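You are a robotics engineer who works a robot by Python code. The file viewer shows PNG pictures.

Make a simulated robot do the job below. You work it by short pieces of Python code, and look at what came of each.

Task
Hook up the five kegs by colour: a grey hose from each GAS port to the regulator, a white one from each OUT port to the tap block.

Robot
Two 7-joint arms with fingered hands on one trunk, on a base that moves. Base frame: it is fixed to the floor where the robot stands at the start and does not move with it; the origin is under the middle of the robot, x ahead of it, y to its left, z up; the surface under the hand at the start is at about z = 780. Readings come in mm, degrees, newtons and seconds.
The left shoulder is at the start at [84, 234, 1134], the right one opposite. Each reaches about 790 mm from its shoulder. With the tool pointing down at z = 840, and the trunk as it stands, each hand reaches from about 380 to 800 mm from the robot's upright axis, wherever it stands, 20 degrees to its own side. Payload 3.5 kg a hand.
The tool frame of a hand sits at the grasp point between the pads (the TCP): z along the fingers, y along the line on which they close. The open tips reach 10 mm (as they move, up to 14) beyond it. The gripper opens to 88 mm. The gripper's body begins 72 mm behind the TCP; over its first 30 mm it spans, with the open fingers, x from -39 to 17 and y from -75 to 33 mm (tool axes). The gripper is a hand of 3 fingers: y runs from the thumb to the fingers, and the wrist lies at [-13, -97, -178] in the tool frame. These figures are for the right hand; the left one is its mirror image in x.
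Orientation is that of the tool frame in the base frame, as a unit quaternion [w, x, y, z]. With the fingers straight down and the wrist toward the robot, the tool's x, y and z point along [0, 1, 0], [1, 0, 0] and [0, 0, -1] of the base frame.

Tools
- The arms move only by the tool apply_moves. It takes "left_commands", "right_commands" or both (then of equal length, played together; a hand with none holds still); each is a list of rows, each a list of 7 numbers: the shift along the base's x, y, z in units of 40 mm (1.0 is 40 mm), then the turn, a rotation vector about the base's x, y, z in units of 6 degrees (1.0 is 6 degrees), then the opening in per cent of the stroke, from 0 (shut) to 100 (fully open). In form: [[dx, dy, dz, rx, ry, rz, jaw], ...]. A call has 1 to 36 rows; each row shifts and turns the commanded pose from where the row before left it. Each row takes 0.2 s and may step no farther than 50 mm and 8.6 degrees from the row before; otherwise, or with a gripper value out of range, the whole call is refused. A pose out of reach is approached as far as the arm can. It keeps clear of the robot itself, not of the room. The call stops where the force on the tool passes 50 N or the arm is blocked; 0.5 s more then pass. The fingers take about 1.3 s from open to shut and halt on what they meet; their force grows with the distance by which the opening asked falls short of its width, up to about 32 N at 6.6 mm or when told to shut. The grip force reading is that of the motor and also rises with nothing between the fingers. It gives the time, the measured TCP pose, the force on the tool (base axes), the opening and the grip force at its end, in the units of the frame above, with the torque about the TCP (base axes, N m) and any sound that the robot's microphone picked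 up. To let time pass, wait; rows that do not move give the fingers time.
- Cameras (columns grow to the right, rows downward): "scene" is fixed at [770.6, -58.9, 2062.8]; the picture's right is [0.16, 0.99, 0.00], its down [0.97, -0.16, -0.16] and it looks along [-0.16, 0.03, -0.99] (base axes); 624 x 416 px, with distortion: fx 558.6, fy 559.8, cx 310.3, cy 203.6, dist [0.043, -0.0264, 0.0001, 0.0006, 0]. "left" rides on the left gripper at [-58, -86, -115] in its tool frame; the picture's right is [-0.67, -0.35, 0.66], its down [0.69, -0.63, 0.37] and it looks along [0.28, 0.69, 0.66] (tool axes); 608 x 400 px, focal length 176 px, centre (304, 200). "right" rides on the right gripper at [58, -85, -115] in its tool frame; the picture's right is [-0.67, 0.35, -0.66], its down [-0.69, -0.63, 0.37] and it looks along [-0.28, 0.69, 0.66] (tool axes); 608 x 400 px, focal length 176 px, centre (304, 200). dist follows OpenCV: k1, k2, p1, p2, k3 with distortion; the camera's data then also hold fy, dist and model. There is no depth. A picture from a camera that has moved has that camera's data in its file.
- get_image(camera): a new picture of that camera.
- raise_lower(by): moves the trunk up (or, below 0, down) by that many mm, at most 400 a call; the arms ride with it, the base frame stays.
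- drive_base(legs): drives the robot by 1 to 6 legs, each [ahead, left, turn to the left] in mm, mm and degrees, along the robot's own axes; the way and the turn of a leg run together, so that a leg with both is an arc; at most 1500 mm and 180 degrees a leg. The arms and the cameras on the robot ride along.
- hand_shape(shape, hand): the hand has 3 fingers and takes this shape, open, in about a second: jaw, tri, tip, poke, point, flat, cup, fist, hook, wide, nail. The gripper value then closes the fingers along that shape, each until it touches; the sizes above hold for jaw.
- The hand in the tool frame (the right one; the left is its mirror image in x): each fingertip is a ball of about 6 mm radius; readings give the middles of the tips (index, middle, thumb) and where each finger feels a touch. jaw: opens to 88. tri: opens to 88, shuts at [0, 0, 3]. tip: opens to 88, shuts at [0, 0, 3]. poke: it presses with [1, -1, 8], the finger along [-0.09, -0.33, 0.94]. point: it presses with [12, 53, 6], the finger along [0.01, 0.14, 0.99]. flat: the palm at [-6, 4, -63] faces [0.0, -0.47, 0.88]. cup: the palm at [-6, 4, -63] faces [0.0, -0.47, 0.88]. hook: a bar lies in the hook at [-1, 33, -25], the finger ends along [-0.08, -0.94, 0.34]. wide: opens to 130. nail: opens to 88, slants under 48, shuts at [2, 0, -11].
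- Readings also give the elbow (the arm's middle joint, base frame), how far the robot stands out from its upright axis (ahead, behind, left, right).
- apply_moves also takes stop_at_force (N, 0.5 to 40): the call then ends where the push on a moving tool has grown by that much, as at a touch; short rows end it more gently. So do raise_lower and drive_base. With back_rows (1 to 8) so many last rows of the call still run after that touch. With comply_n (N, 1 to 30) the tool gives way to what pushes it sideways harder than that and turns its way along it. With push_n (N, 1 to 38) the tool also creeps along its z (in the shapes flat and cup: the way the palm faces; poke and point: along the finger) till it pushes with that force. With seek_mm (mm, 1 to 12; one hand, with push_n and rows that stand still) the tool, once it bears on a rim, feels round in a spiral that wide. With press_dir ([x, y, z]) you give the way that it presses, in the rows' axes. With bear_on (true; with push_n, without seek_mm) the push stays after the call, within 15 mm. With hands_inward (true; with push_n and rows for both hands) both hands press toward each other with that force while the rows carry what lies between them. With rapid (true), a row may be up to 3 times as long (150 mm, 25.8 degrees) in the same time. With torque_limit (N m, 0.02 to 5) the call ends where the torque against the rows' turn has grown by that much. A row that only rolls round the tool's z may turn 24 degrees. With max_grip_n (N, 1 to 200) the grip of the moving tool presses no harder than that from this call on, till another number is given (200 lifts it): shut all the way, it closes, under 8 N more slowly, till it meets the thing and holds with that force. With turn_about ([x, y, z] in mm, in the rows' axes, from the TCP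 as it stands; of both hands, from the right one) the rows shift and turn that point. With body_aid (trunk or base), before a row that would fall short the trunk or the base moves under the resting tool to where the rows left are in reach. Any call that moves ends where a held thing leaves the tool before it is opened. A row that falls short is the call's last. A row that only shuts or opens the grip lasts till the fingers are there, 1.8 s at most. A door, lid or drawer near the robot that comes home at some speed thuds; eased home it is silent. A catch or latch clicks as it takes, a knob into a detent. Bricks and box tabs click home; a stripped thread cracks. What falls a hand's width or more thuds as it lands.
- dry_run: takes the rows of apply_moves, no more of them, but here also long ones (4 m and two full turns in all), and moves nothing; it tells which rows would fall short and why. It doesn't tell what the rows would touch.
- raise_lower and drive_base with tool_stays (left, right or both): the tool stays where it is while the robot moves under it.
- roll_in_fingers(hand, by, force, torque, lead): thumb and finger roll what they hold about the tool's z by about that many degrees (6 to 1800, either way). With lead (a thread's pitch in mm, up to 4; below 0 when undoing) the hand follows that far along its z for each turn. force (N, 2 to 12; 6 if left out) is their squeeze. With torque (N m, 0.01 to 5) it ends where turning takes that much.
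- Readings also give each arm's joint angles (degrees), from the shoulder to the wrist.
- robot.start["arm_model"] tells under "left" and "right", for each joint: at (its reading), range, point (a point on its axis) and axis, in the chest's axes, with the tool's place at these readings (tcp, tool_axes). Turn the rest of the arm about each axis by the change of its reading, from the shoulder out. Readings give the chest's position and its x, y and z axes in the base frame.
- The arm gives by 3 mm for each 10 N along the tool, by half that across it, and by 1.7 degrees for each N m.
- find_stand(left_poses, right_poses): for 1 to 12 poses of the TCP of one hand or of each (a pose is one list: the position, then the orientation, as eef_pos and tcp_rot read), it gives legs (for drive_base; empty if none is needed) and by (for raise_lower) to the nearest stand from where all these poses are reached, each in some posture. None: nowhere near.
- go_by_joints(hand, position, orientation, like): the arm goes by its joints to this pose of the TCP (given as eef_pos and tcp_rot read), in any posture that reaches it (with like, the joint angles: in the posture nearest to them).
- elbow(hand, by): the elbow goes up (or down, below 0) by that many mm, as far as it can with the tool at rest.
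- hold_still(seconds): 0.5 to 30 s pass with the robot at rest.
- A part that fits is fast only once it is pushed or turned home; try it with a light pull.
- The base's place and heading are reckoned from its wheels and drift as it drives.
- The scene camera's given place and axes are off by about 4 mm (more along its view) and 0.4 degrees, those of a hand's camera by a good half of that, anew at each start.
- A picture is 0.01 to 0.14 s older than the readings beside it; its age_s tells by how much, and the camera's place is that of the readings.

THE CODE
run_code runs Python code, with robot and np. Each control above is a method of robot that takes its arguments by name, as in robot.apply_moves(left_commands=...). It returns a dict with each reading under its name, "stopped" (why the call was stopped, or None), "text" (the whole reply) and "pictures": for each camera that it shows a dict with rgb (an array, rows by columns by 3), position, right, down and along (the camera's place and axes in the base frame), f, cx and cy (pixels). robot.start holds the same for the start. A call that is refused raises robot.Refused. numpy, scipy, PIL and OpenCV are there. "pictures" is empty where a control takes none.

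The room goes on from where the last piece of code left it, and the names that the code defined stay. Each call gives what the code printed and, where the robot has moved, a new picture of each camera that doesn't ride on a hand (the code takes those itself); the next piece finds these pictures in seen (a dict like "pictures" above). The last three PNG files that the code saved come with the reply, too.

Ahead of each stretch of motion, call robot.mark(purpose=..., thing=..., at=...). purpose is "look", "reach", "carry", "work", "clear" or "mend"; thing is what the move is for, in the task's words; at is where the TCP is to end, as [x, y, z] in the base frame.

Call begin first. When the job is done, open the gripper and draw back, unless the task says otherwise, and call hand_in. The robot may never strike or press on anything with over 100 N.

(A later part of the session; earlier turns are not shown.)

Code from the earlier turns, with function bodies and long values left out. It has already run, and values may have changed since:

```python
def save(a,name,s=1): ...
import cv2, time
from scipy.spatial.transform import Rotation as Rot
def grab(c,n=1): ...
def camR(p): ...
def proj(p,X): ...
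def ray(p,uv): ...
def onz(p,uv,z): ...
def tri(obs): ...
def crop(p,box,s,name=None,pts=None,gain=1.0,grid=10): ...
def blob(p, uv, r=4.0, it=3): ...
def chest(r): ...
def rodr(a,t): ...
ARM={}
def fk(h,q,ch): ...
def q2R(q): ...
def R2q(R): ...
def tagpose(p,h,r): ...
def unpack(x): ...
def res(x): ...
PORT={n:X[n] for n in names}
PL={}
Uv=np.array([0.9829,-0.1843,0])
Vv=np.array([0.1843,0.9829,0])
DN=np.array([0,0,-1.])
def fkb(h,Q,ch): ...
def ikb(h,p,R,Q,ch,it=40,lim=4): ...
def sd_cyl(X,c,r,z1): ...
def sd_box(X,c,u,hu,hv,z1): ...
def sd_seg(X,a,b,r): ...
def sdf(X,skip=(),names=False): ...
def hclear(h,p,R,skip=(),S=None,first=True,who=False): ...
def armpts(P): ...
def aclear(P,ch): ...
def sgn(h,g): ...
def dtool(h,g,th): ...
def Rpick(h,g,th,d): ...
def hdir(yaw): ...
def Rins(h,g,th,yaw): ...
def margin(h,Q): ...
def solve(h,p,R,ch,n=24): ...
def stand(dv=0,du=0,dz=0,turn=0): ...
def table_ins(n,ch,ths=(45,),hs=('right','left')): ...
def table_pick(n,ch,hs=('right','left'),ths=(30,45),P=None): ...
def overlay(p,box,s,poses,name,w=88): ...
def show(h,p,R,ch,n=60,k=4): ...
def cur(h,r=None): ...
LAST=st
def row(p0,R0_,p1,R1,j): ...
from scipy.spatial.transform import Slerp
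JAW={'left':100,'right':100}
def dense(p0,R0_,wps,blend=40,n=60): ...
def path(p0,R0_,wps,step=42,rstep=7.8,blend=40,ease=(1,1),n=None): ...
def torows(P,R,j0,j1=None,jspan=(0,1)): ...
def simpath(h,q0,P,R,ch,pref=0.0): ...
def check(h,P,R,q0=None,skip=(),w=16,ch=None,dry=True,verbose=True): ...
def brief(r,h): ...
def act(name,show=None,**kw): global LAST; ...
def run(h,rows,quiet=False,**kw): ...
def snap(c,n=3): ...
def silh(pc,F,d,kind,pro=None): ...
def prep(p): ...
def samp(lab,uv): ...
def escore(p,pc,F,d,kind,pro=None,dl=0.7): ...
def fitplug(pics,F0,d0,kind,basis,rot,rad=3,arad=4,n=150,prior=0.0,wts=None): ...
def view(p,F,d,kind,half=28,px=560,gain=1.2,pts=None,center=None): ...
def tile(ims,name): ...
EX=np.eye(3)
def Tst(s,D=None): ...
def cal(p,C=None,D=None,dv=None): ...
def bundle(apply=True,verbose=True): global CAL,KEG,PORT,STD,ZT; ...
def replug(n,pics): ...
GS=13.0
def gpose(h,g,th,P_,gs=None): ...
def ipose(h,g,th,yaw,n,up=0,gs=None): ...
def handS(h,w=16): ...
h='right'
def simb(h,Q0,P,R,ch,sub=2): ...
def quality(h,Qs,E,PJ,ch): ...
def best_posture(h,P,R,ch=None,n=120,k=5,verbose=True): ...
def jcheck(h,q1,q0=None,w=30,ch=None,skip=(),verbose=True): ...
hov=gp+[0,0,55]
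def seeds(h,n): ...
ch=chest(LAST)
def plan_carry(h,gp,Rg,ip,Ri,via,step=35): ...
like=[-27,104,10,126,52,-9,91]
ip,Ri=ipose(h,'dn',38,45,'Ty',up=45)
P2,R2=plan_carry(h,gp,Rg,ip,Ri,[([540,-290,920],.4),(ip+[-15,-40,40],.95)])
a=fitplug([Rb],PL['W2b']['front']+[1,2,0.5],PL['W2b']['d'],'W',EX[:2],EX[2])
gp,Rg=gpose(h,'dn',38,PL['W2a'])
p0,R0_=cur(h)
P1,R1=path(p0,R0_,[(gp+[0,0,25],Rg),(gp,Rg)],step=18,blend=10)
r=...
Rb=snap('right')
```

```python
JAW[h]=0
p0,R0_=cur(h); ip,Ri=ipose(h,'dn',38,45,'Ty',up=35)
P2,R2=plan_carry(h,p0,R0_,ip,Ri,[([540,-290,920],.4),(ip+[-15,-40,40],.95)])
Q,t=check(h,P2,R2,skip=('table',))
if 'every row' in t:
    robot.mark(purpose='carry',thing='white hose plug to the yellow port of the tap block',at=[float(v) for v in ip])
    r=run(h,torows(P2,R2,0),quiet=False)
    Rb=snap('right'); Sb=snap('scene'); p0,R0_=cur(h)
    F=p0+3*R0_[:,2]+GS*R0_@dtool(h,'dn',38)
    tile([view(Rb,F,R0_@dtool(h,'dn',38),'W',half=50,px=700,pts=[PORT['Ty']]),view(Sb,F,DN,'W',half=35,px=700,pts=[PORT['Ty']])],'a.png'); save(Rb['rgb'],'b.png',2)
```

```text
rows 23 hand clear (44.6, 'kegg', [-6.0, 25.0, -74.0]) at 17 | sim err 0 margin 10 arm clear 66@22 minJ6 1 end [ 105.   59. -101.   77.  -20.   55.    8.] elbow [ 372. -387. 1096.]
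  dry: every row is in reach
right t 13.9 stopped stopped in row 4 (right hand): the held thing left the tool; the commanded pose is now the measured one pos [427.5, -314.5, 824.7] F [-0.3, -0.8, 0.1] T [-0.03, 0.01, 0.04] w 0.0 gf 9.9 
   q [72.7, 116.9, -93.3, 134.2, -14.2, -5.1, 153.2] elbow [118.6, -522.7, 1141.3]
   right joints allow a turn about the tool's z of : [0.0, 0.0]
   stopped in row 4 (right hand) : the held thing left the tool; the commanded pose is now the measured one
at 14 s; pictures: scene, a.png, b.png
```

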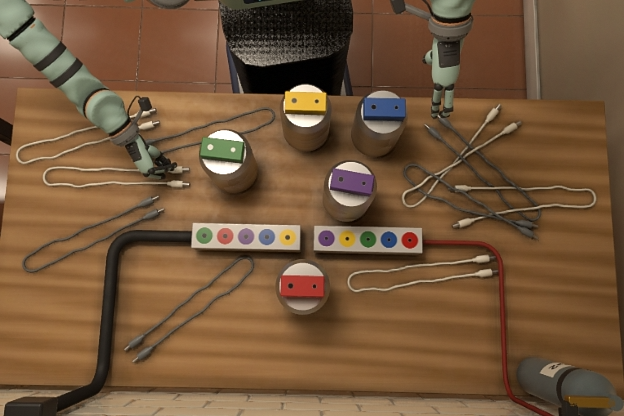

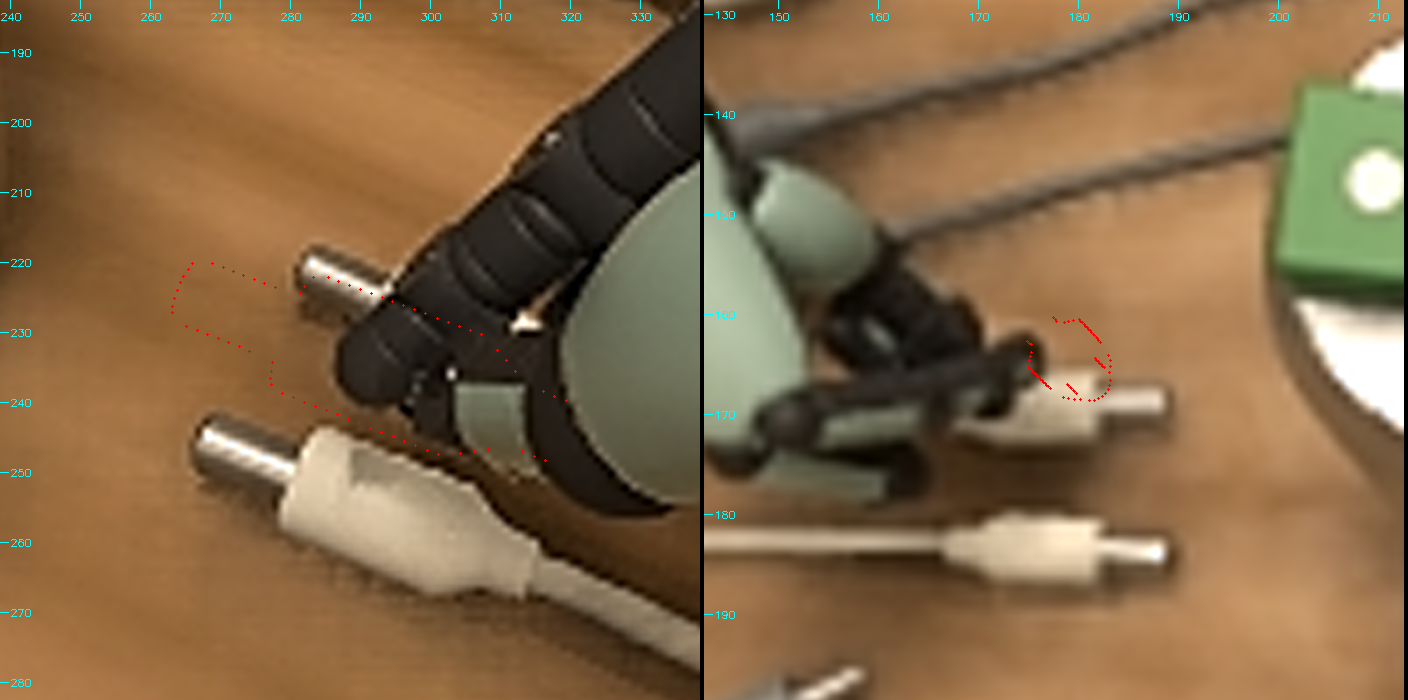

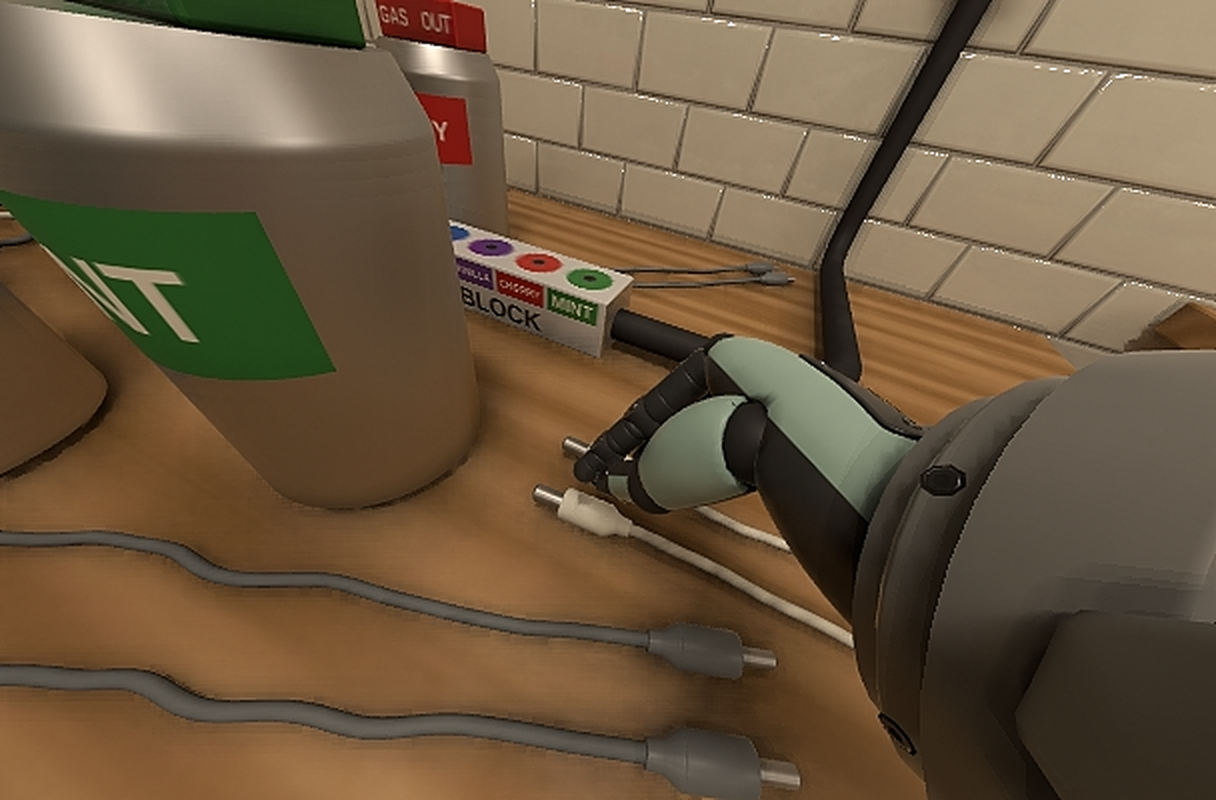

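```python
print(LAST['right_fingertips'])
a=fitplug([Rb],PL['W2a']['front']+[4,-1,0],PL['W2a']['d'],'W',EX[:2],EX[2],rad=4); print(a); PL['W2a']=dict(front=a[0],d=a[1])
gp,Rg=gpose(h,'dn',38,PL['W2a'],gs=11.5); p0,R0_=cur(h)
robot.mark(purpose='mend',thing='white hose plug that slipped out',at=[float(v) for v in gp])
P1,R1=path(p0,R0_,[(gp+[0,0,22],Rg),(gp+[0,0,5],Rg)],step=9,blend=6)
rows=torows(P1,R1,0,28,(0,0.4)); print(len(rows))
r=run(h,rows,quiet=True)
p0,R0_=cur(h); e=gp-p0
r=run(h,[[e[0]/40,e[1]/40,-3/40,0,0,0,28]]+[[0,0,-1.5/40,0,0,0,28]]*6,stop_at_force=2.5); print(r['right_fingertips'],gp)
```

```text
[[2.1, -3.0, 0.9], [-7.4, -3.5, -40.3], [-5.7, 0.9, 0.3]]
(array([ 429.4, -302. ,  788.5]), array([0.1, 1. , 0. ]), np.float64(0.427), array([ 1. , -1.7,  1.4]))
5
right t 17.8 stopped stopped in row 6 (right hand): the force on the tool changed by as much as was asked; the commanded pose now lies on the row's line, as far along as the tool got pos [426.0, -315.6, 790.3] F [-1.5, 0.2, 1.6] T [-0.02, -0.03, 0.0] w 24.8 gf 0.1 
   q [98.6, 112.3, -125.1, 129.9, -38.0, -6.5, 173.4] elbow [135.7, -529.5, 1126.5]
   right_touch : [[-1.5, 27.9, -7.0], None, None]
   right joints allow a turn about the tool's z of : [0.0, 0.0]
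   stopped in row 6 (right hand) : the force on the tool changed by as much as was asked; the commanded pose now lies on the row's line, as far along as the tool got
[[-0.2, 17.3, 2.7], [-7.4, -3.5, -40.3], [0.2, -19.9, 1.4]] [ 427.7 -315.3  790.9]
at 18 s; pictures: scene
```

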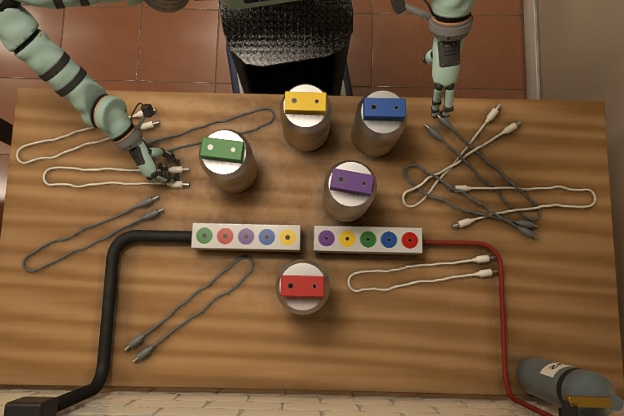

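```python
r=run(h,[[0,0,-0.5/40,0,0,0,22]]+[[0,0,-1.0/40,0,0,0,22]]*7,stop_at_force=3.5); print(r['right_fingertips'],gp)
Rb=snap('right')
tile([view(Rb,PL['W2a']['front'],PL['W2a']['d'],'W',half=40,px=800,gain=1.8)],'a.png')
```

```text
right t 19.2 stopped stopped in row 4 (right hand): the force on the tool changed by as much as was asked; the commanded pose now lies on the row's line, as far along as the tool got pos [427.5, -317.5, 791.3] F [0.4, -0.3, 1.7] T [-0.02, -0.01, -0.01] w 16.5 gf 3.4 
   q [98.8, 112.4, -125.0, 129.9, -38.0, -6.1, 173.4] elbow [135.7, -529.5, 1126.5]
   right_touch : [[-0.6, 7.3, 3.6], None, [-0.2, -6.7, 4.2]]
   right joints allow a turn about the tool's z of : [0.0, 0.0]
   stopped in row 4 (right hand) : the force on the tool changed by as much as was asked; the commanded pose now lies on the row's line, as far along as the tool got
[[0.2, 12.0, 3.0], [-6.9, -2.6, -47.0], [0.9, -11.6, 2.2]] [ 427.7 -315.3  790.9]
at 19 s; pictures: scene, a.png
```

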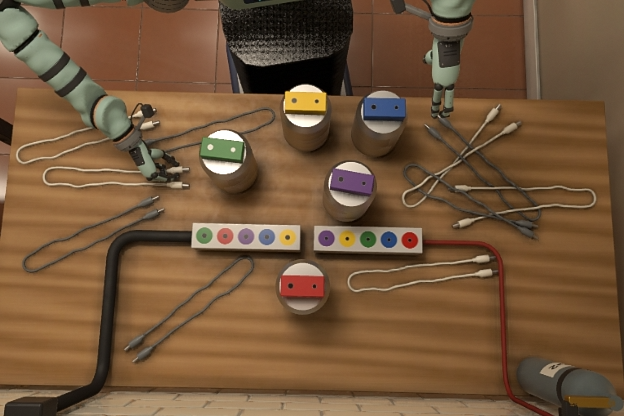

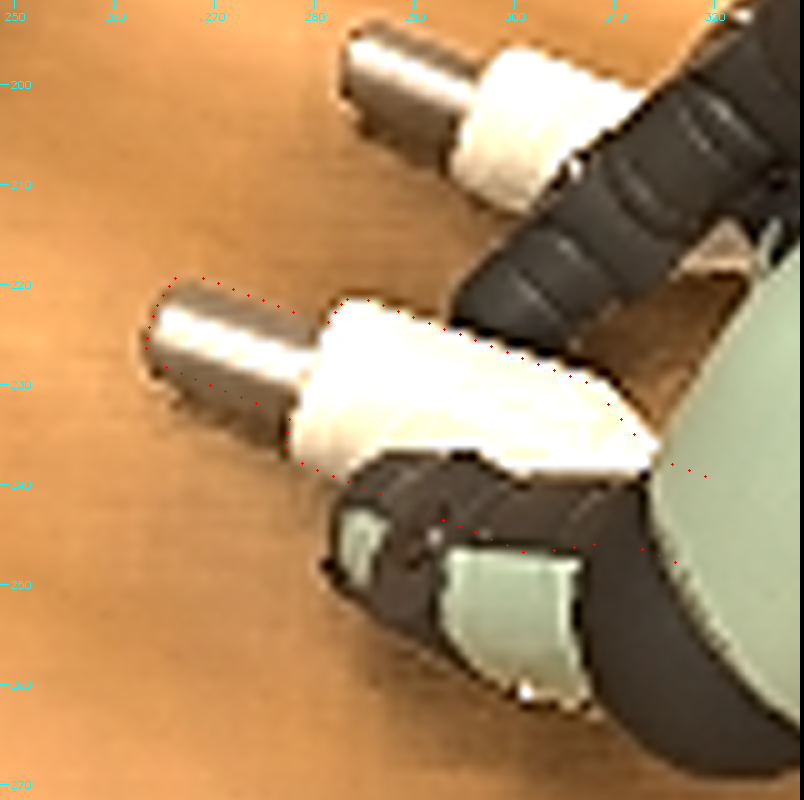

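```python
r=run(h,[[-0.8/40,1.0/40,0,0,0,0,27],[0,0,0,0,0,0,27]],quiet=True)
r=run(h,[[0,0,-1.0/40,0,0,0,27]]*9,stop_at_force=4); print(r['right_fingertips'],gp)
```

```text
right t 21.7 stopped stopped in row 6 (right hand): the force on the tool changed by as much as was asked; the commanded pose now lies on the row's line, as far along as the tool got pos [427.8, -314.3, 790.4] F [0.6, 0.0, 0.6] T [0.01, 0.0, -0.03] w 26.3 gf 0.1 
   q [98.9, 111.8, -125.3, 129.9, -37.5, -6.8, 173.4] elbow [134.9, -528.0, 1123.2]
   right joints allow a turn about the tool's z of : [0.0, 0.0]
   stopped in row 6 (right hand) : the force on the tool changed by as much as was asked; the commanded pose now lies on the row's line, as far along as the tool got
[[0.5, 18.1, 2.8], [-7.0, -2.5, -39.7], [1.2, -18.9, 1.7]] [ 427.7 -315.3  790.9]
at 22 s; pictures: scene
```

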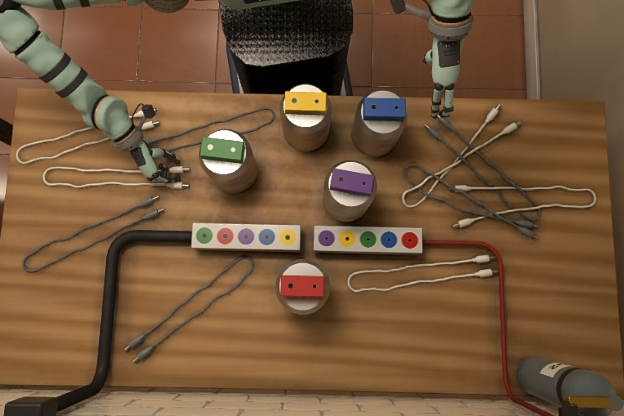

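```python
r=run(h,[[0,0,0,0,0,0,27]]*4,push_n=2.5,press_dir=[0,0,-1]); print(r['right_fingertips'])
r=run(h,[[0,0,0,0,0,0,0]],max_grip_n=12); print(r['right_fingertips'])
Rb=snap('right')
tile([view(Rb,PL['W2a']['front'],PL['W2a']['d'],'W',half=40,px=800,gain=1.5)],'a.png')
```

```text
right t 22.9 stopped None pos [427.4, -314.4, 790.3] F [0.3, -0.5, 1.9] T [0.03, 0.02, 0.0] w 23.9 gf 0.1 
   q [99.0, 111.8, -125.4, 129.8, -37.4, -6.8, 173.3] elbow [134.9, -528.0, 1123.2]
   left_mean force : [0.02, -0.01, 0.04]
   right_mean force : [-0.22, -0.09, 1.58]
   right_touch : [[-4.9, 19.1, 8.8], None, [-5.7, -19.9, 9.1]]
   right joints allow a turn about the tool's z of : [0.0, 0.0]
[[0.5, 18.1, 2.8], [-7.0, -2.5, -39.7], [0.0, -18.0, 2.3]]
right t 23.6 stopped None pos [427.7, -314.7, 790.7] F [0.4, 0.1, 4.1] T [0.0, -0.02, -0.01] w 9.2 gf 3.3 
   q [99.0, 111.8, -125.4, 129.8, -37.5, -6.8, 173.3] elbow [134.9, -528.0, 1123.2]
   left_mean force : [-0.17, 0.14, -0.08]
   right_mean force : [0.2, -0.17, 2.77]
   right_touch : [[-3.6, 11.4, 7.8], None, [-0.5, -10.3, 6.1]]
   right joints allow a turn about the tool's z of : [0.0, 0.0]
[[-0.1, 12.7, 4.1], [-7.0, -2.5, -39.7], [-0.3, -12.7, 3.2]]
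at 24 s; pictures: scene, a.png
```

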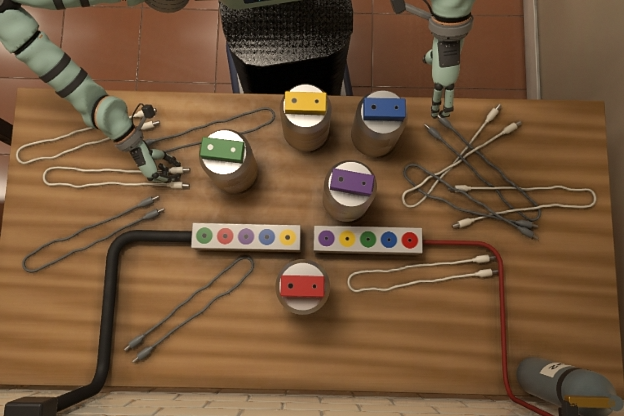

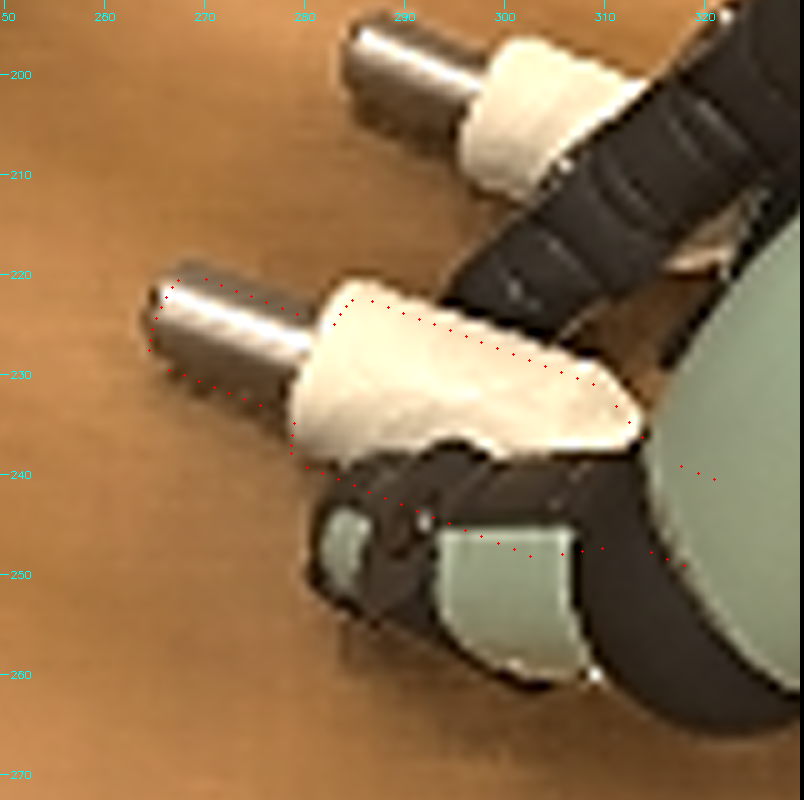

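```python
r=run(h,[[0,0,0,0,0,0,0]]*2); print(r['right_fingertips'])
if r['right_grip_force']>2:
    r=run(h,[[0,0,3/40,0,0,0,0],[0,0,5/40,0,0,0,0],[0,0,8/40,0,0,0,0],[0,0,8/40,0,0,0,0]]); print(r['right_fingertips'])
Rb=snap('right'); p0,R0_=cur(h); dd=R0_@dtool(h,'dn',38)
tile([view(Rb,p0+3*R0_[:,2]+11.5*dd,dd,'W',half=40,px=800,gain=1.5)],'a.png')
```

```text
right t 24.5 stopped None pos [427.6, -314.6, 790.2] F [0.1, -0.1, 0.4] T [0.02, 0.0, -0.02] w 13.0 gf 5.6 
   q [99.0, 111.7, -125.5, 129.9, -37.5, -6.9, 173.4] elbow [134.9, -528.0, 1123.2]
   left_mean force : [0.05, 0.07, -0.17]
   right_mean force : [-0.27, 0.1, 1.3]
   right_touch : [[-0.4, 7.9, 3.2], None, [1.3, -7.7, 2.2]]
   right joints allow a turn about the tool's z of : [0.0, 0.0]
[[0.5, 11.9, 2.6], [-7.2, -2.6, -45.0], [1.3, -11.7, 1.5]]
right t 25.8 stopped None pos [427.2, -314.0, 814.4] F [-0.9, -0.6, -0.2] T [0.0, -0.01, -0.03] w 13.1 gf 5.1 
   q [77.9, 115.2, -99.6, 132.5, -6.9, -3.9, 145.0] elbow [124.8, -524.3, 1135.8]
   right_touch : [[0.3, 7.6, 3.6], None, [1.2, -6.9, 1.1]]
   right joints allow a turn about the tool's z of : [0.0, 0.0]
[[0.5, 11.9, 2.6], [-7.7, -1.7, -47.2], [1.3, -11.7, 1.5]]
at 26 s; pictures: scene, a.png
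```

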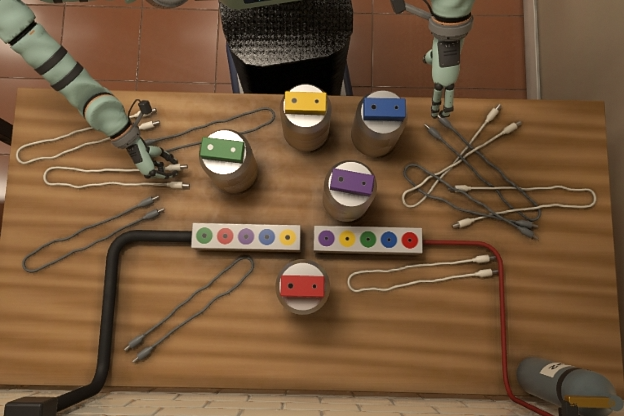

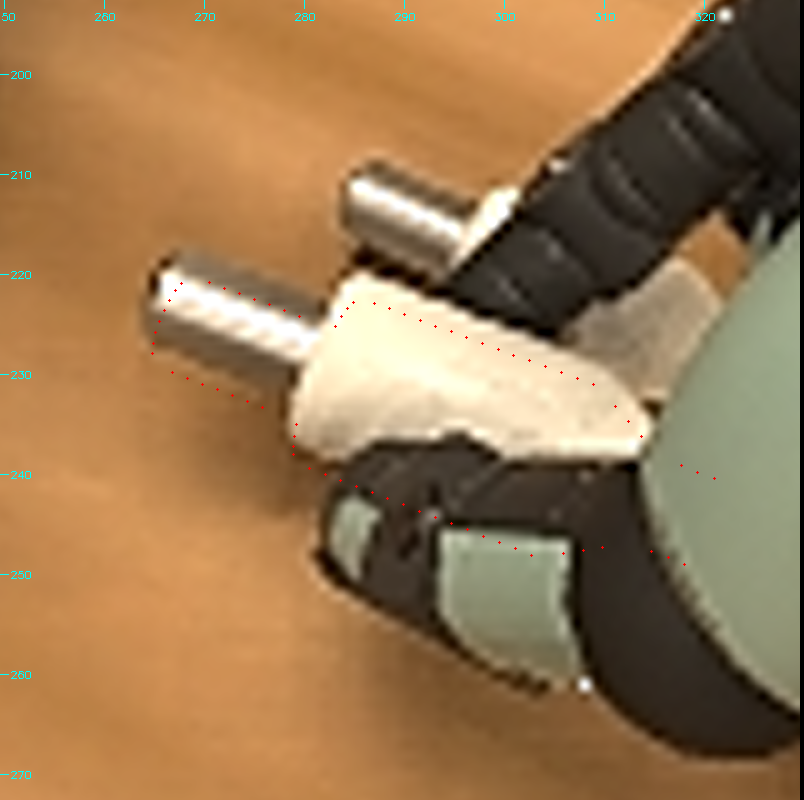

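```python
GS=11.5
p0,R0_=cur(h); ip,Ri=ipose(h,'dn',38,45,'Ty',up=35)
wps=[(p0+[10,0,30],R0_),([540,-290,920],Slerp([0,1],Rot.from_matrix([R0_,Ri]))(.4).as_matrix()),(ip+[-15,-40,40],Slerp([0,1],Rot.from_matrix([R0_,Ri]))(.95).as_matrix()),(ip,Ri)]
P2,R2=path(p0,R0_,wps,step=35)
Q,t=check(h,P2,R2,skip=('table',))
if 'every row' in t:
    robot.mark(purpose='carry',thing='white hose plug to the yellow port of the tap block',at=[float(v) for v in ip])
    r=run(h,torows(P2,R2,0),quiet=False); print(r['right_fingertips'],r['chest position'])
    Rb=snap('right'); Sb=snap('scene'); p0,R0_=cur(h)
    F=p0+3*R0_[:,2]+GS*R0_@dtool(h,'dn',38)
    tile([view(Rb,F,R0_@dtool(h,'dn',38),'W',half=50,px=700,pts=[PORT['Ty']]),view(Sb,F,DN,'W',half=35,px=700,pts=[PORT['Ty']])],'a.png'); save(Rb['rgb'],'b.png',2)
```

```text
rows 23 hand clear (44.2, 'kegg', [-6.0, 25.0, -74.0]) at 17 | sim err 0 margin 12 arm clear 52@22 minJ6 0 end [ 81.  55. -60.  77. -62.  66.  29.] elbow [ 362. -403. 1006.]
  dry: every row is in reach
right t 30.8 stopped None pos [629.1, -86.8, 876.3] F [-0.6, -0.2, -0.1] T [0.0, -0.02, -0.01] w 12.9 gf 5.2 
   q [81.4, 56.3, -61.4, 78.6, -60.3, 64.5, 28.5] elbow [361.3, -404.5, 1010.1]
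   right_touch : [[0.6, 8.3, 3.0], None, [-0.3, -7.1, 3.1]]
   right joints allow a turn about the tool's z of : [230.0, -170.0]
[[-0.4, 11.5, 4.0], [-7.8, -2.4, -49.3], [0.5, -11.7, 2.2]] [54.0, 0.5, 1048.3]
at 33 s; pictures: scene, a.png, b.png
```

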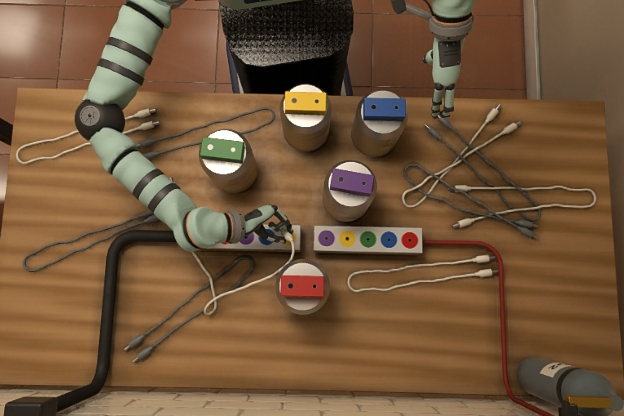

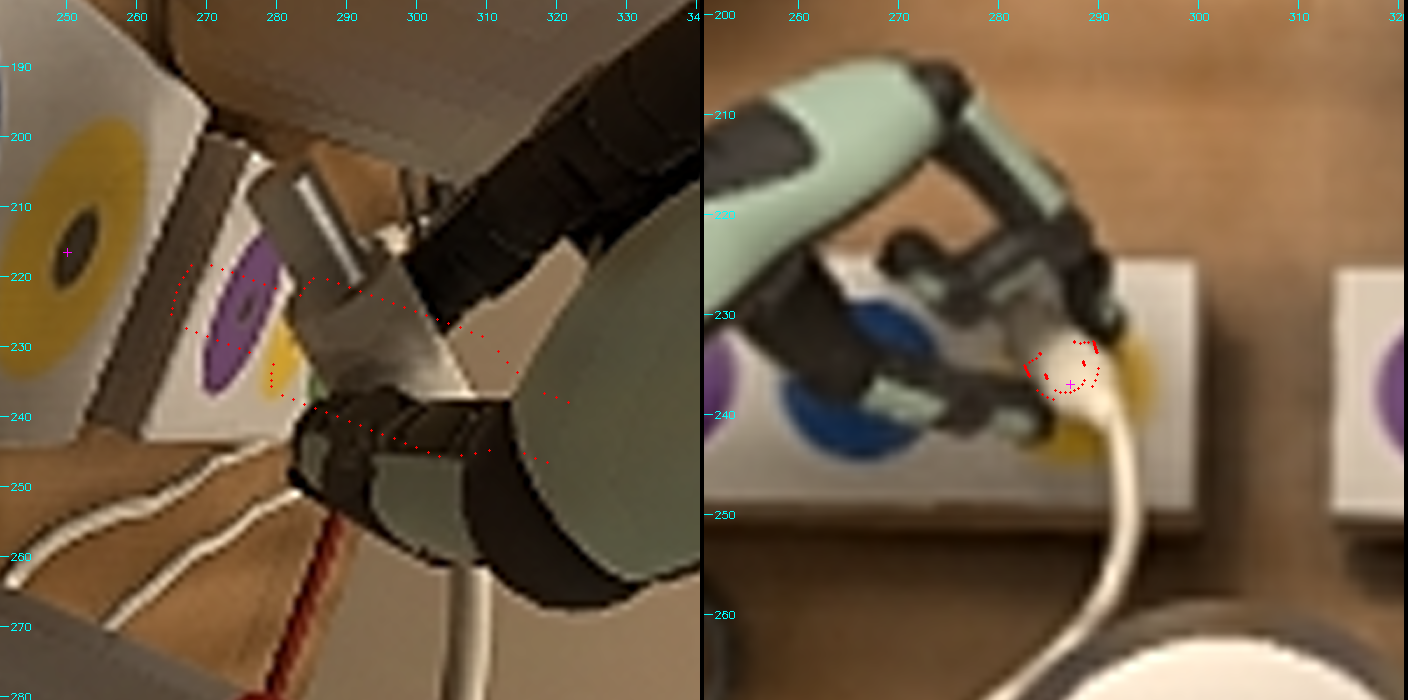

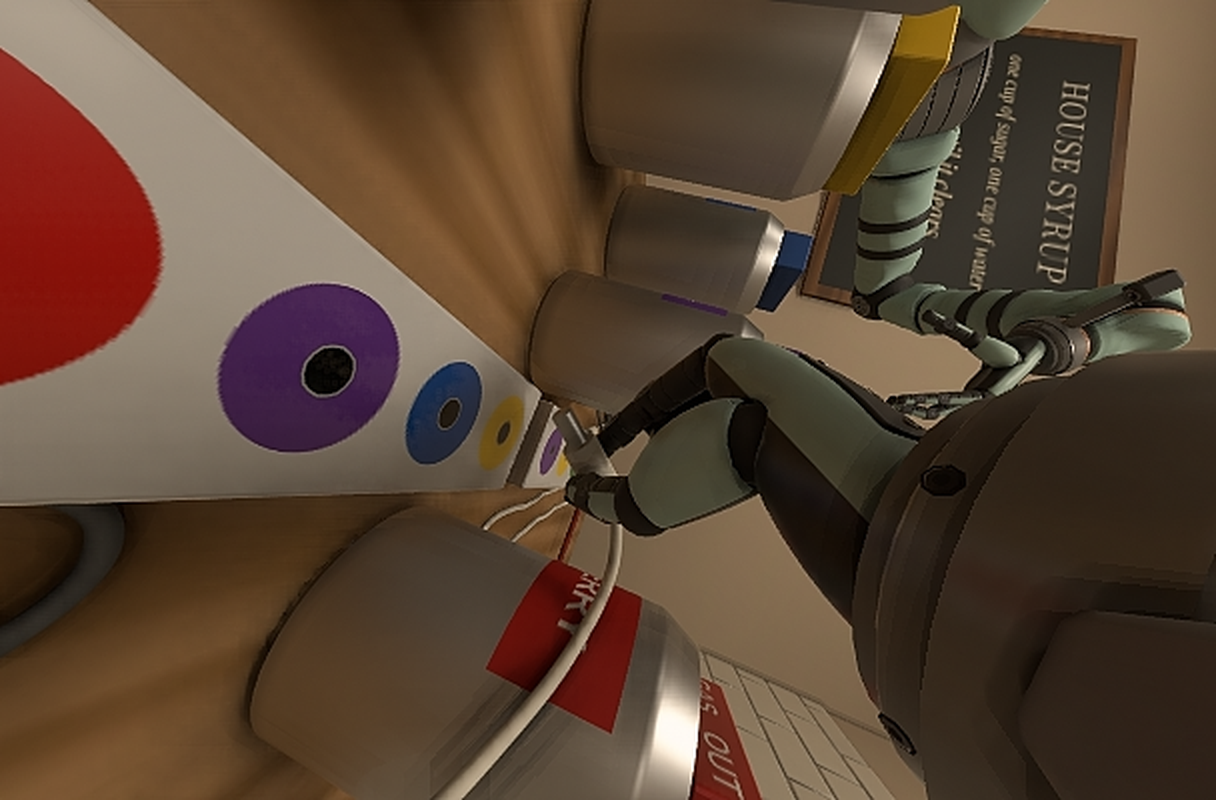

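```python
def handmask(p):
    hsv=cv2.cvtColor(np.clip(p['rgb']/255,0,1).astype(np.float32),cv2.COLOR_RGB2HSV)
    green=(hsv[...,0]>65)&(hsv[...,0]<170)&(hsv[...,1]>0.08); dark=hsv[...,2]<0.19
    m=cv2.morphologyEx((green|dark).astype(np.uint8),cv2.MORPH_OPEN,np.ones((3,3),np.uint8)); p['mask']=cv2.erode(m,np.ones((3,3),np.uint8))>0; return p
def inhand(pic,h,g,kind,th0,others=(),thr=(0,),gs=None,rad=2.5,arad=8,n=120):
    p0,R0_=pic['tp'],pic['tR']; best=None; handmask(pic)
    Rz,t=Tst(pic['stand']); p0=Rz@p0+t; R0_=Rz@R0_
    for dt in thr:
        d=R0_@dtool(h,g,th0+dt); F=p0+R0_@np.array([0,0,3.])+(gs or GS)*d; e=np.cross(R0_[:,1],d)
        a=fitplug([pic]+list(others),F,d,kind,[d*1.5,e,R0_[:,1]*0.3],[R0_[:,1],e*0.6],rad=rad,arad=arad,n=n,prior=0.004)
        if best is None or a[2]>best[2]: best=a
    F,d=best[:2]; Ft=R0_.T@(F-p0); dt_=R0_.T@d
    print('in hand: front',Ft,'theta %.1f side %.1f'%(np.degrees(np.arctan2(dt_[2],dt_[0]*sgn(h,g))),np.degrees(np.arcsin(dt_[1]))),'score',best[2],'| world front',F,'tilt %.1f'%np.degrees(np.arccos(-d[2])))
    return F,d,Ft,dt_
Rb=snap('right'); Lb=snap('left')
F,d,Ft,dt=inhand(Rb,h,'dn','W',0,thr=(-45,-30,-15,0))
tile([view(Rb,F,d,'W',half=35,px=700,gain=1.8),view(Sb,F,d,'W',half=35,px=700)],'a.png'); crop(Sb,(110,170,350,370),6,'b.png'); crop(Lb,(420,20,608,200),7,'c.png',gain=1.3)
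```

```text
in hand: front [12.4 -0.1 -3.9] theta -28.6 side -1.3 score 0.353 | world front [621.6 -94.4 868.9] tilt 66.6
at 34 s; pictures: a.png, b.png, c.png
```

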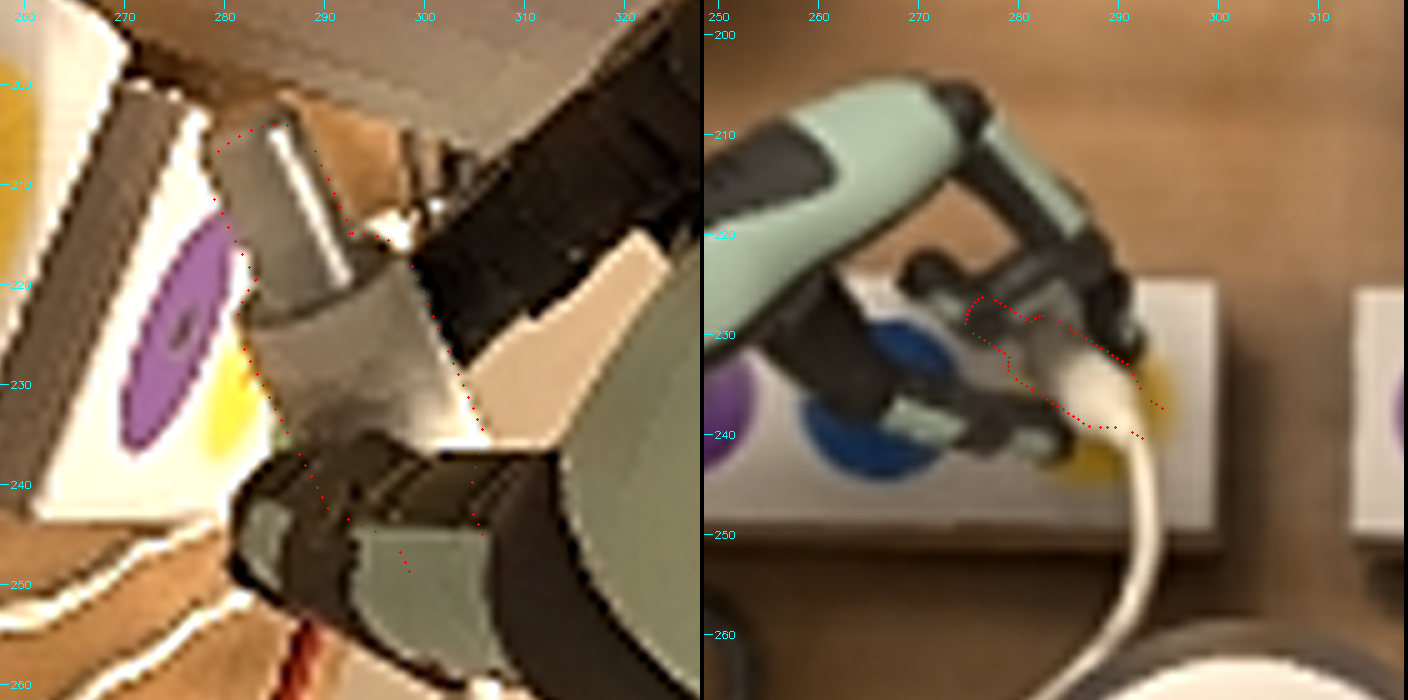

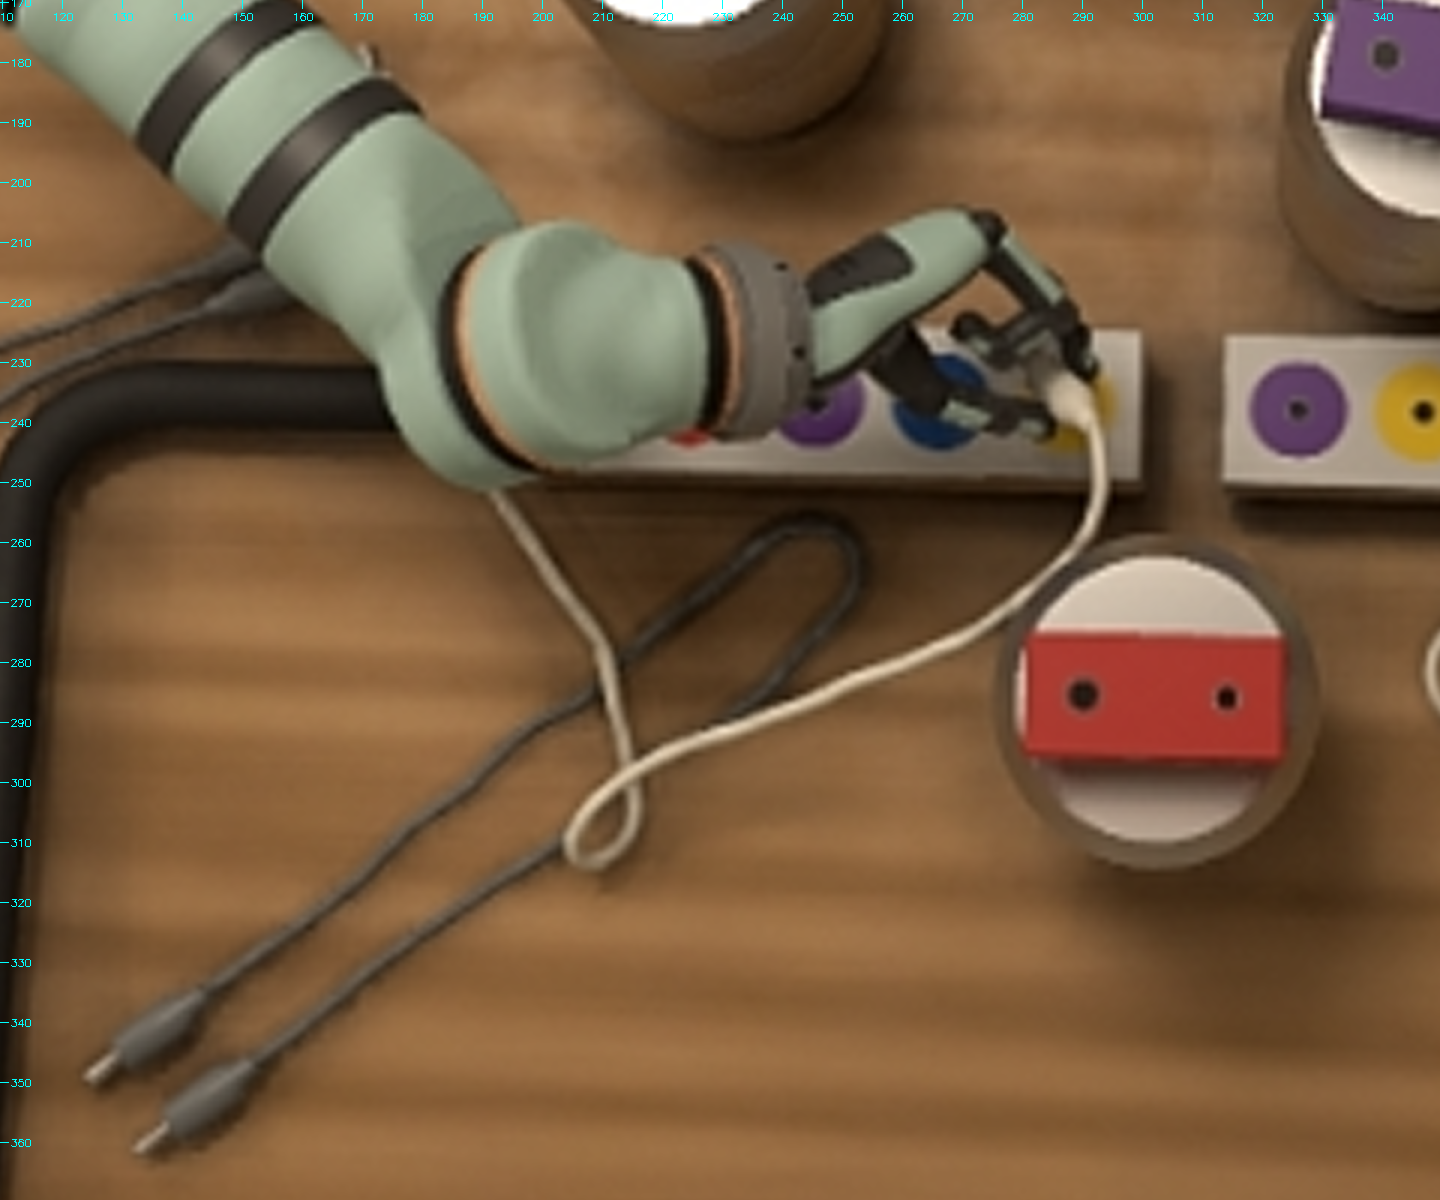

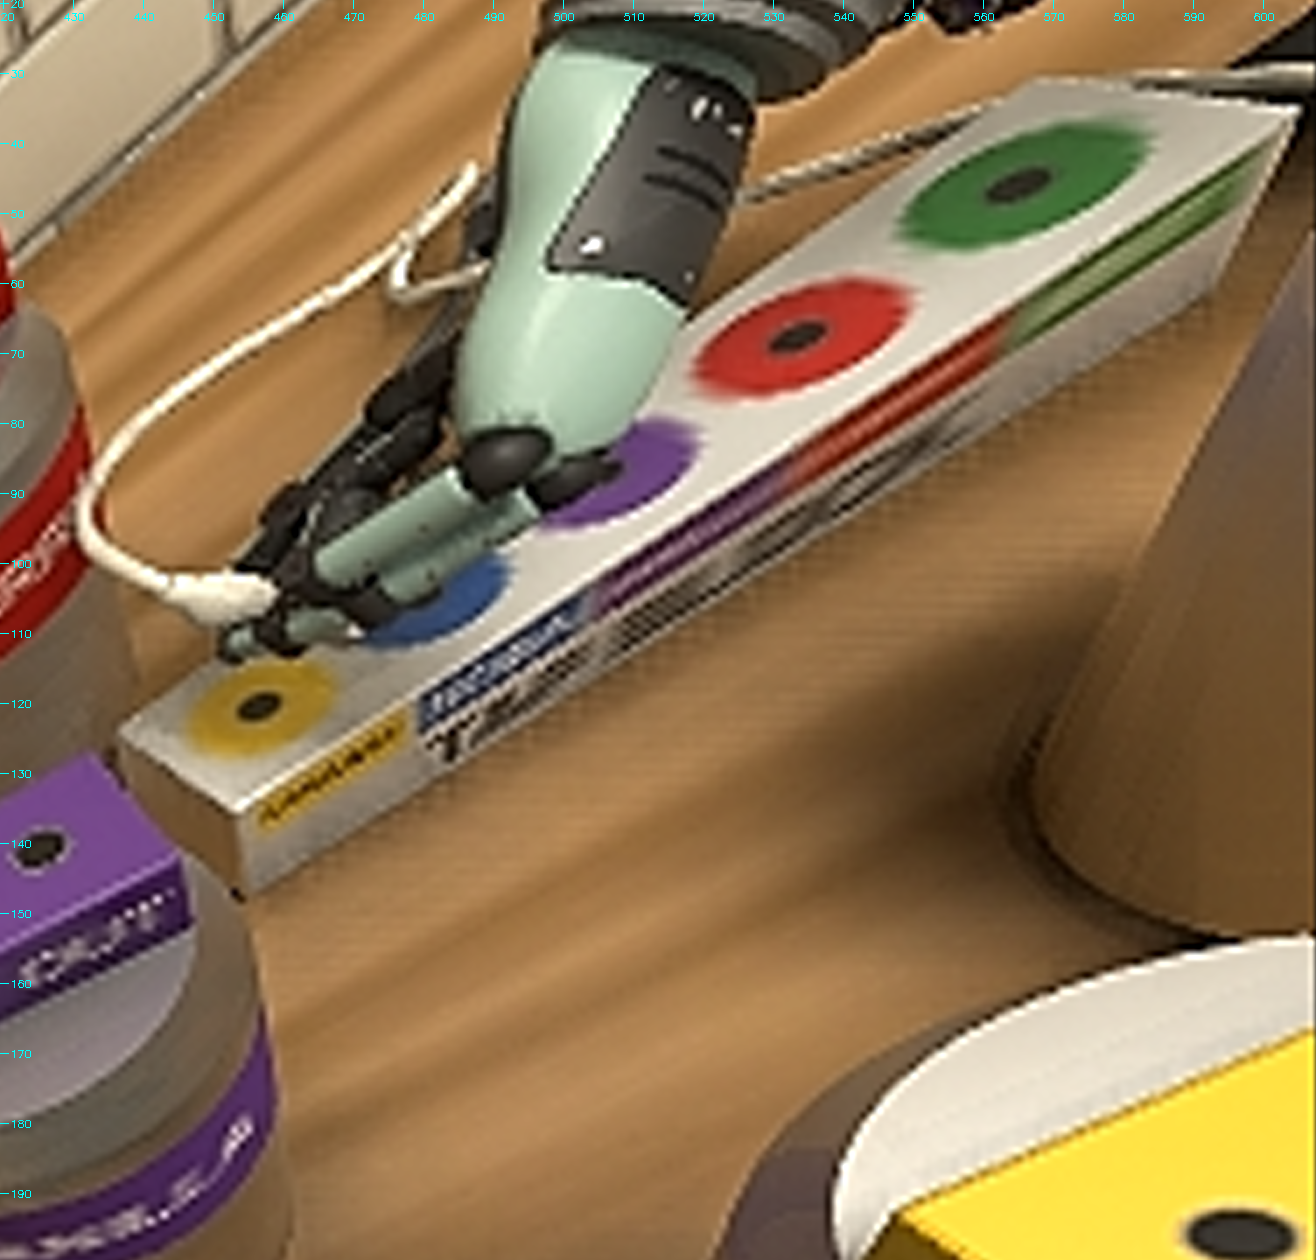

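```python
print(LAST['chest position'],LAST['chest axes'],LAST['trunk travel left (down, up)'],LAST['left_eef_pos'])
ZT=780.4
def stand(dv=0,du=0,dz=0,turn=0):
    x=np.polyval(np.polyfit([0,-40.1,-72.6],[26.5,40.2,54.0],2),dz); pit=10-0.075*dz
    c=np.array([x,0,1120.9+dz]); Rc=Rot.from_euler('y',pit,degrees=True).as_matrix()
    Rz=Rot.from_euler('z',turn,degrees=True).as_matrix(); o=np.array([-5.1,2.4,0])
    return (Rz@(c-o)+o+dv*Vv+du*Uv,Rz@Rc)
def handS(h,w=15):
    S=[]
    def seg(a,b,r0,r1,n):
        for t in np.linspace(0,1,n): S.append(list(np.array(a)*(1-t)+np.array(b)*t)+[r0*(1-t)+r1*t])
    y=w/2+5; tb=np.array([6,-24,-62.]); tt=np.array([0,-y,3.]); tm=tb*.42+tt*.58+[0,-5,0]
    seg(tt,tm,6.5,8,4); seg(tm,tb,10,15,4)
    for xt,xb in ((5,4),(-9,-14)):
        b=np.array([xb,33,-62.]); t=np.array([xt,y,3.]); m=b*.45+t*.55+[0,8,0]; seg(t,m,6.5,7,4); seg(m,b,7,9,4)
    seg([-6,25,-74],[-10,-35,-100],20,24,4)
    W=np.array([-12.7,-97,-178]); a=np.array([0,.602,.798]); b=np.array([0,.798,-.602])
    for t in np.arange(8)*np.pi/4: S.append(list(W+76*a+19*(np.cos(t)*b+np.sin(t)*np.array([1,0,0])))+[15])
    seg(W+45*a,W,34,44,3)
    seg([18,-56,-122],[58,-88,-119],8,8,3); S.append([60,-89,-119,16])
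    S=np.array(S)
    if h=='left': S[:,0]*=-1
    return S
HS={h:handS(h) for h in ARM}
GSS={'up':16.0,'dn':13.0}
def table_ins(n,ch,ths=(15,),hs=('right','left'),gs=('up','dn'),stp=10):
    for th in ths:
      for h in hs:
        for g in gs:
            out=[]
            for y in range(-180,180,stp):
                p,R=ipose(h,g,th,y,n,gs=GSS[g]); c=hclear(h,p,R,S=HS[h][HS[h][:,2]<-35],skip=(n,))
                if c>=4:
                    s=solve(h,p,R,ch,20)
                    if s is not None and s[1][0]>3: out.append('%d:%d/%d'%(y,c,s[1][0]))
            print(n,th,h,g,' '.join(out))
ch=stand(0,0,-100); print(ch[0])
for n in ['Ty','Tb','Tp','Tr','Tg']: table_ins(n,ch,(12,22),('right',))
for n in ['Rp','Ry','Rg','Rb','Rr']: table_ins(n,stand(0,0,-150),(12,22),('left',))
table_ins('Rp',ch,(12,22),('right',))
```

```text
[54.0, 0.5, 1048.3] [[0.9626, -0.0001, -0.2711], [0.0, 1.0, -0.0002], [0.2711, 0.0001, 0.9626]] [-133.0, 322.0] [446.5, 210.4, 1137.4]
[  67.5    0.  1020.9]
Ty 12 right up 
Ty 12 right dn 70:5/17
Ty 22 right up 90:13/8 100:16/16 110:16/16 120:12/16
Ty 22 right dn 70:12/26 80:12/5
Tb 12 right up 80:4/10 130:11/14
Tb 12 right dn 70:5/18 80:5/17
Tb 22 right up 80:4/7 90:15/21 100:16/19 110:16/19 120:18/19 130:22/23 140:22/14
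Tb 22 right dn 20:5/6 70:12/30 80:12/21
Tp 12 right up 70:4/16 80:4/25 130:11/23
Tp 12 right dn 20:6/25 30:5/30 60:5/25 70:5/30 80:5/20
Tp 22 right up -20:10/4 80:12/27 90:15/30 100:18/28 110:19/26 120:19/30 130:22/30 140:22/25
Tp 22 right dn -80:13/6 -70:5/4 20:12/25 30:12/30 40:11/30 50:9/30 60:12/30 70:12/30 80:12/26
Tr 12 right up 60:4/25 70:4/25 80:5/25 90:6/23 100:6/14 110:9/12 120:13/17 130:16/23
Tr 12 right dn -90:6/3 0:4/20 10:6/30 20:6/30 30:5/30 60:5/25 70:5/30 80:5/4
Tr 22 right up 60:9/21 70:12/30 80:12/30 90:15/30 100:18/29 110:21/27 120:22/30 130:22/30 140:22/20
Tr 22 right dn -100:9/4 0:10/19 10:12/29 20:12/30 30:12/30 40:12/30 50:10/30 60:12/30 70:12/30 80:12/18
Tg 12 right up 40:12/18 50:18/22 60:17/25 70:15/25 80:12/25 90:11/24 100:13/16 110:16/13 120:19/12 130:19/14
Tg 12 right dn -20:4/14 -10:9/21 0:7/26 10:7/30 20:9/30 30:12/30 60:13/23 70:11/25
Tg 22 right up 40:6/16 50:24/21 60:22/27 70:20/30 80:17/30 90:16/30 100:18/30 110:21/28 120:23/28 130:24/30
Tg 22 right dn -20:9/14 -10:15/21 0:13/26 10:13/30 20:15/30 30:16/30 40:14/30 50:11/30 60:17/30 70:16/30
Rp 12 left up 
Rp 12 left dn 
Rp 22 left up -140:18/9 -130:16/16 -120:14/16
Rp 22 left dn 
Ry 12 left up -100:4/21 -90:4/25
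Ry 12 left dn 
Ry 22 left up -140:18/13 -130:16/19 -120:16/19 -110:14/22 -100:12/30 -90:5/26
Ry 22 left dn 70:12/7 80:12/4 90:4/4
Rg 12 left up -100:4/25 -90:4/25 -80:4/25 -70:4/11
Rg 12 left dn -80:5/17 -50:4/30
Rg 22 left up -140:19/13 -130:19/30 -120:17/30 -110:14/30 -100:12/30 -90:12/30 -80:12/27 -70:12/10
Rg 22 left dn -80:12/18 -70:12/30 -60:12/30
Rb 12 left up -130:9/18 -120:6/21 -110:7/25 -100:5/25 -90:4/25 -80:4/25 -70:4/25 -60:4/12
Rb 12 left dn -50:5/30 -40:6/30 -30:6/30 -20:7/30
Rb 22 left up -130:21/30 -120:17/28 -110:14/30 -100:12/30 -90:12/30 -80:12/30 -70:12/28 -60:12/9
Rb 22 left dn -80:12/4 -70:12/30 -60:12/30 -50:12/30 -40:12/30 -30:12/30 -20:10/30
Rr 12 left up -120:12/24 -110:11/25 -100:12/25 -90:16/25 -80:17/25 -70:18/25 -60:19/25 -50:18/15
Rr 12 left dn -60:5/30 -50:11/30 -40:9/30 -30:7/30 -20:7/30 -10:9/30 0:11/28 10:9/11
Rr 22 left up -130:21/27 -120:18/30 -110:16/30 -100:17/30 -90:20/30 -80:23/30 -70:24/27 -60:24/15 -50:23/14
Rr 22 left dn -70:18/30 -60:17/30 -50:16/30 -40:15/30 -30:13/30 -20:13/30 -10:15/30 0:16/30 10:16/16
Rp 12 right up 
Rp 12 right dn 
Rp 22 right up 
Rp 22 right dn
at 34 s; pictures: none, as the robot has not moved
```

```python
p0,R0_=cur(h); dW=R0_@dt
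ax=np.cross(dW,[dW[0],dW[1],0]); ax/=np.linalg.norm(ax)
Rd=Rot.from_rotvec(ax*np.radians(30)).as_matrix()@R0_; print(Rd@dt,Rd[:,2])
tp=np.array([678,-352,795.])
P,R=path(p0,R0_,[(p0+[10,-50,25],Slerp([0,1],Rot.from_matrix([R0_,Rd]))(.4).as_matrix()),([675,-335,880],Rd),(tp,Rd)],step=35)
Q,t=check(h,P,R,skip=('table',)); print(hclear(h,tp,Rd,who=True))
if 'every row' in t:
    robot.mark(purpose='mend',thing='white hose plug that pivoted in the pinch: set down',at=[float(v) for v in tp])
    r=run(h,torows(P,R,0)); print(r['right_fingertips'],r['chest position'])
    Rb=snap('right'); save(Rb['rgb'],'b.png',2)
```

```text
[-0.7 -0.7  0.1] [ 0.3  0.3 -0.9]
rows 12 hand clear (41.2, 'tap', [-12.0, 31.0, -38.0]) at 12 | sim err 108 margin 10 arm clear 61@0 minJ6 69 end [ 95.  56. -91.  35. -63. 106.  -3.] elbow [ 375. -387. 1052.]
  dry: right hand would fall short: row 8, 9, 10, 12 (row 8: the arm is stretched; short by 33.0 mm and 3.0 degrees; the last pose is in reach with the trunk moved by -100.0 mm; with body_aid the robot looks for a place from which the rows are in reach)
(3.4, 'table', [5.0, 12.0, 3.0])
at 34 s; pictures: scene
```

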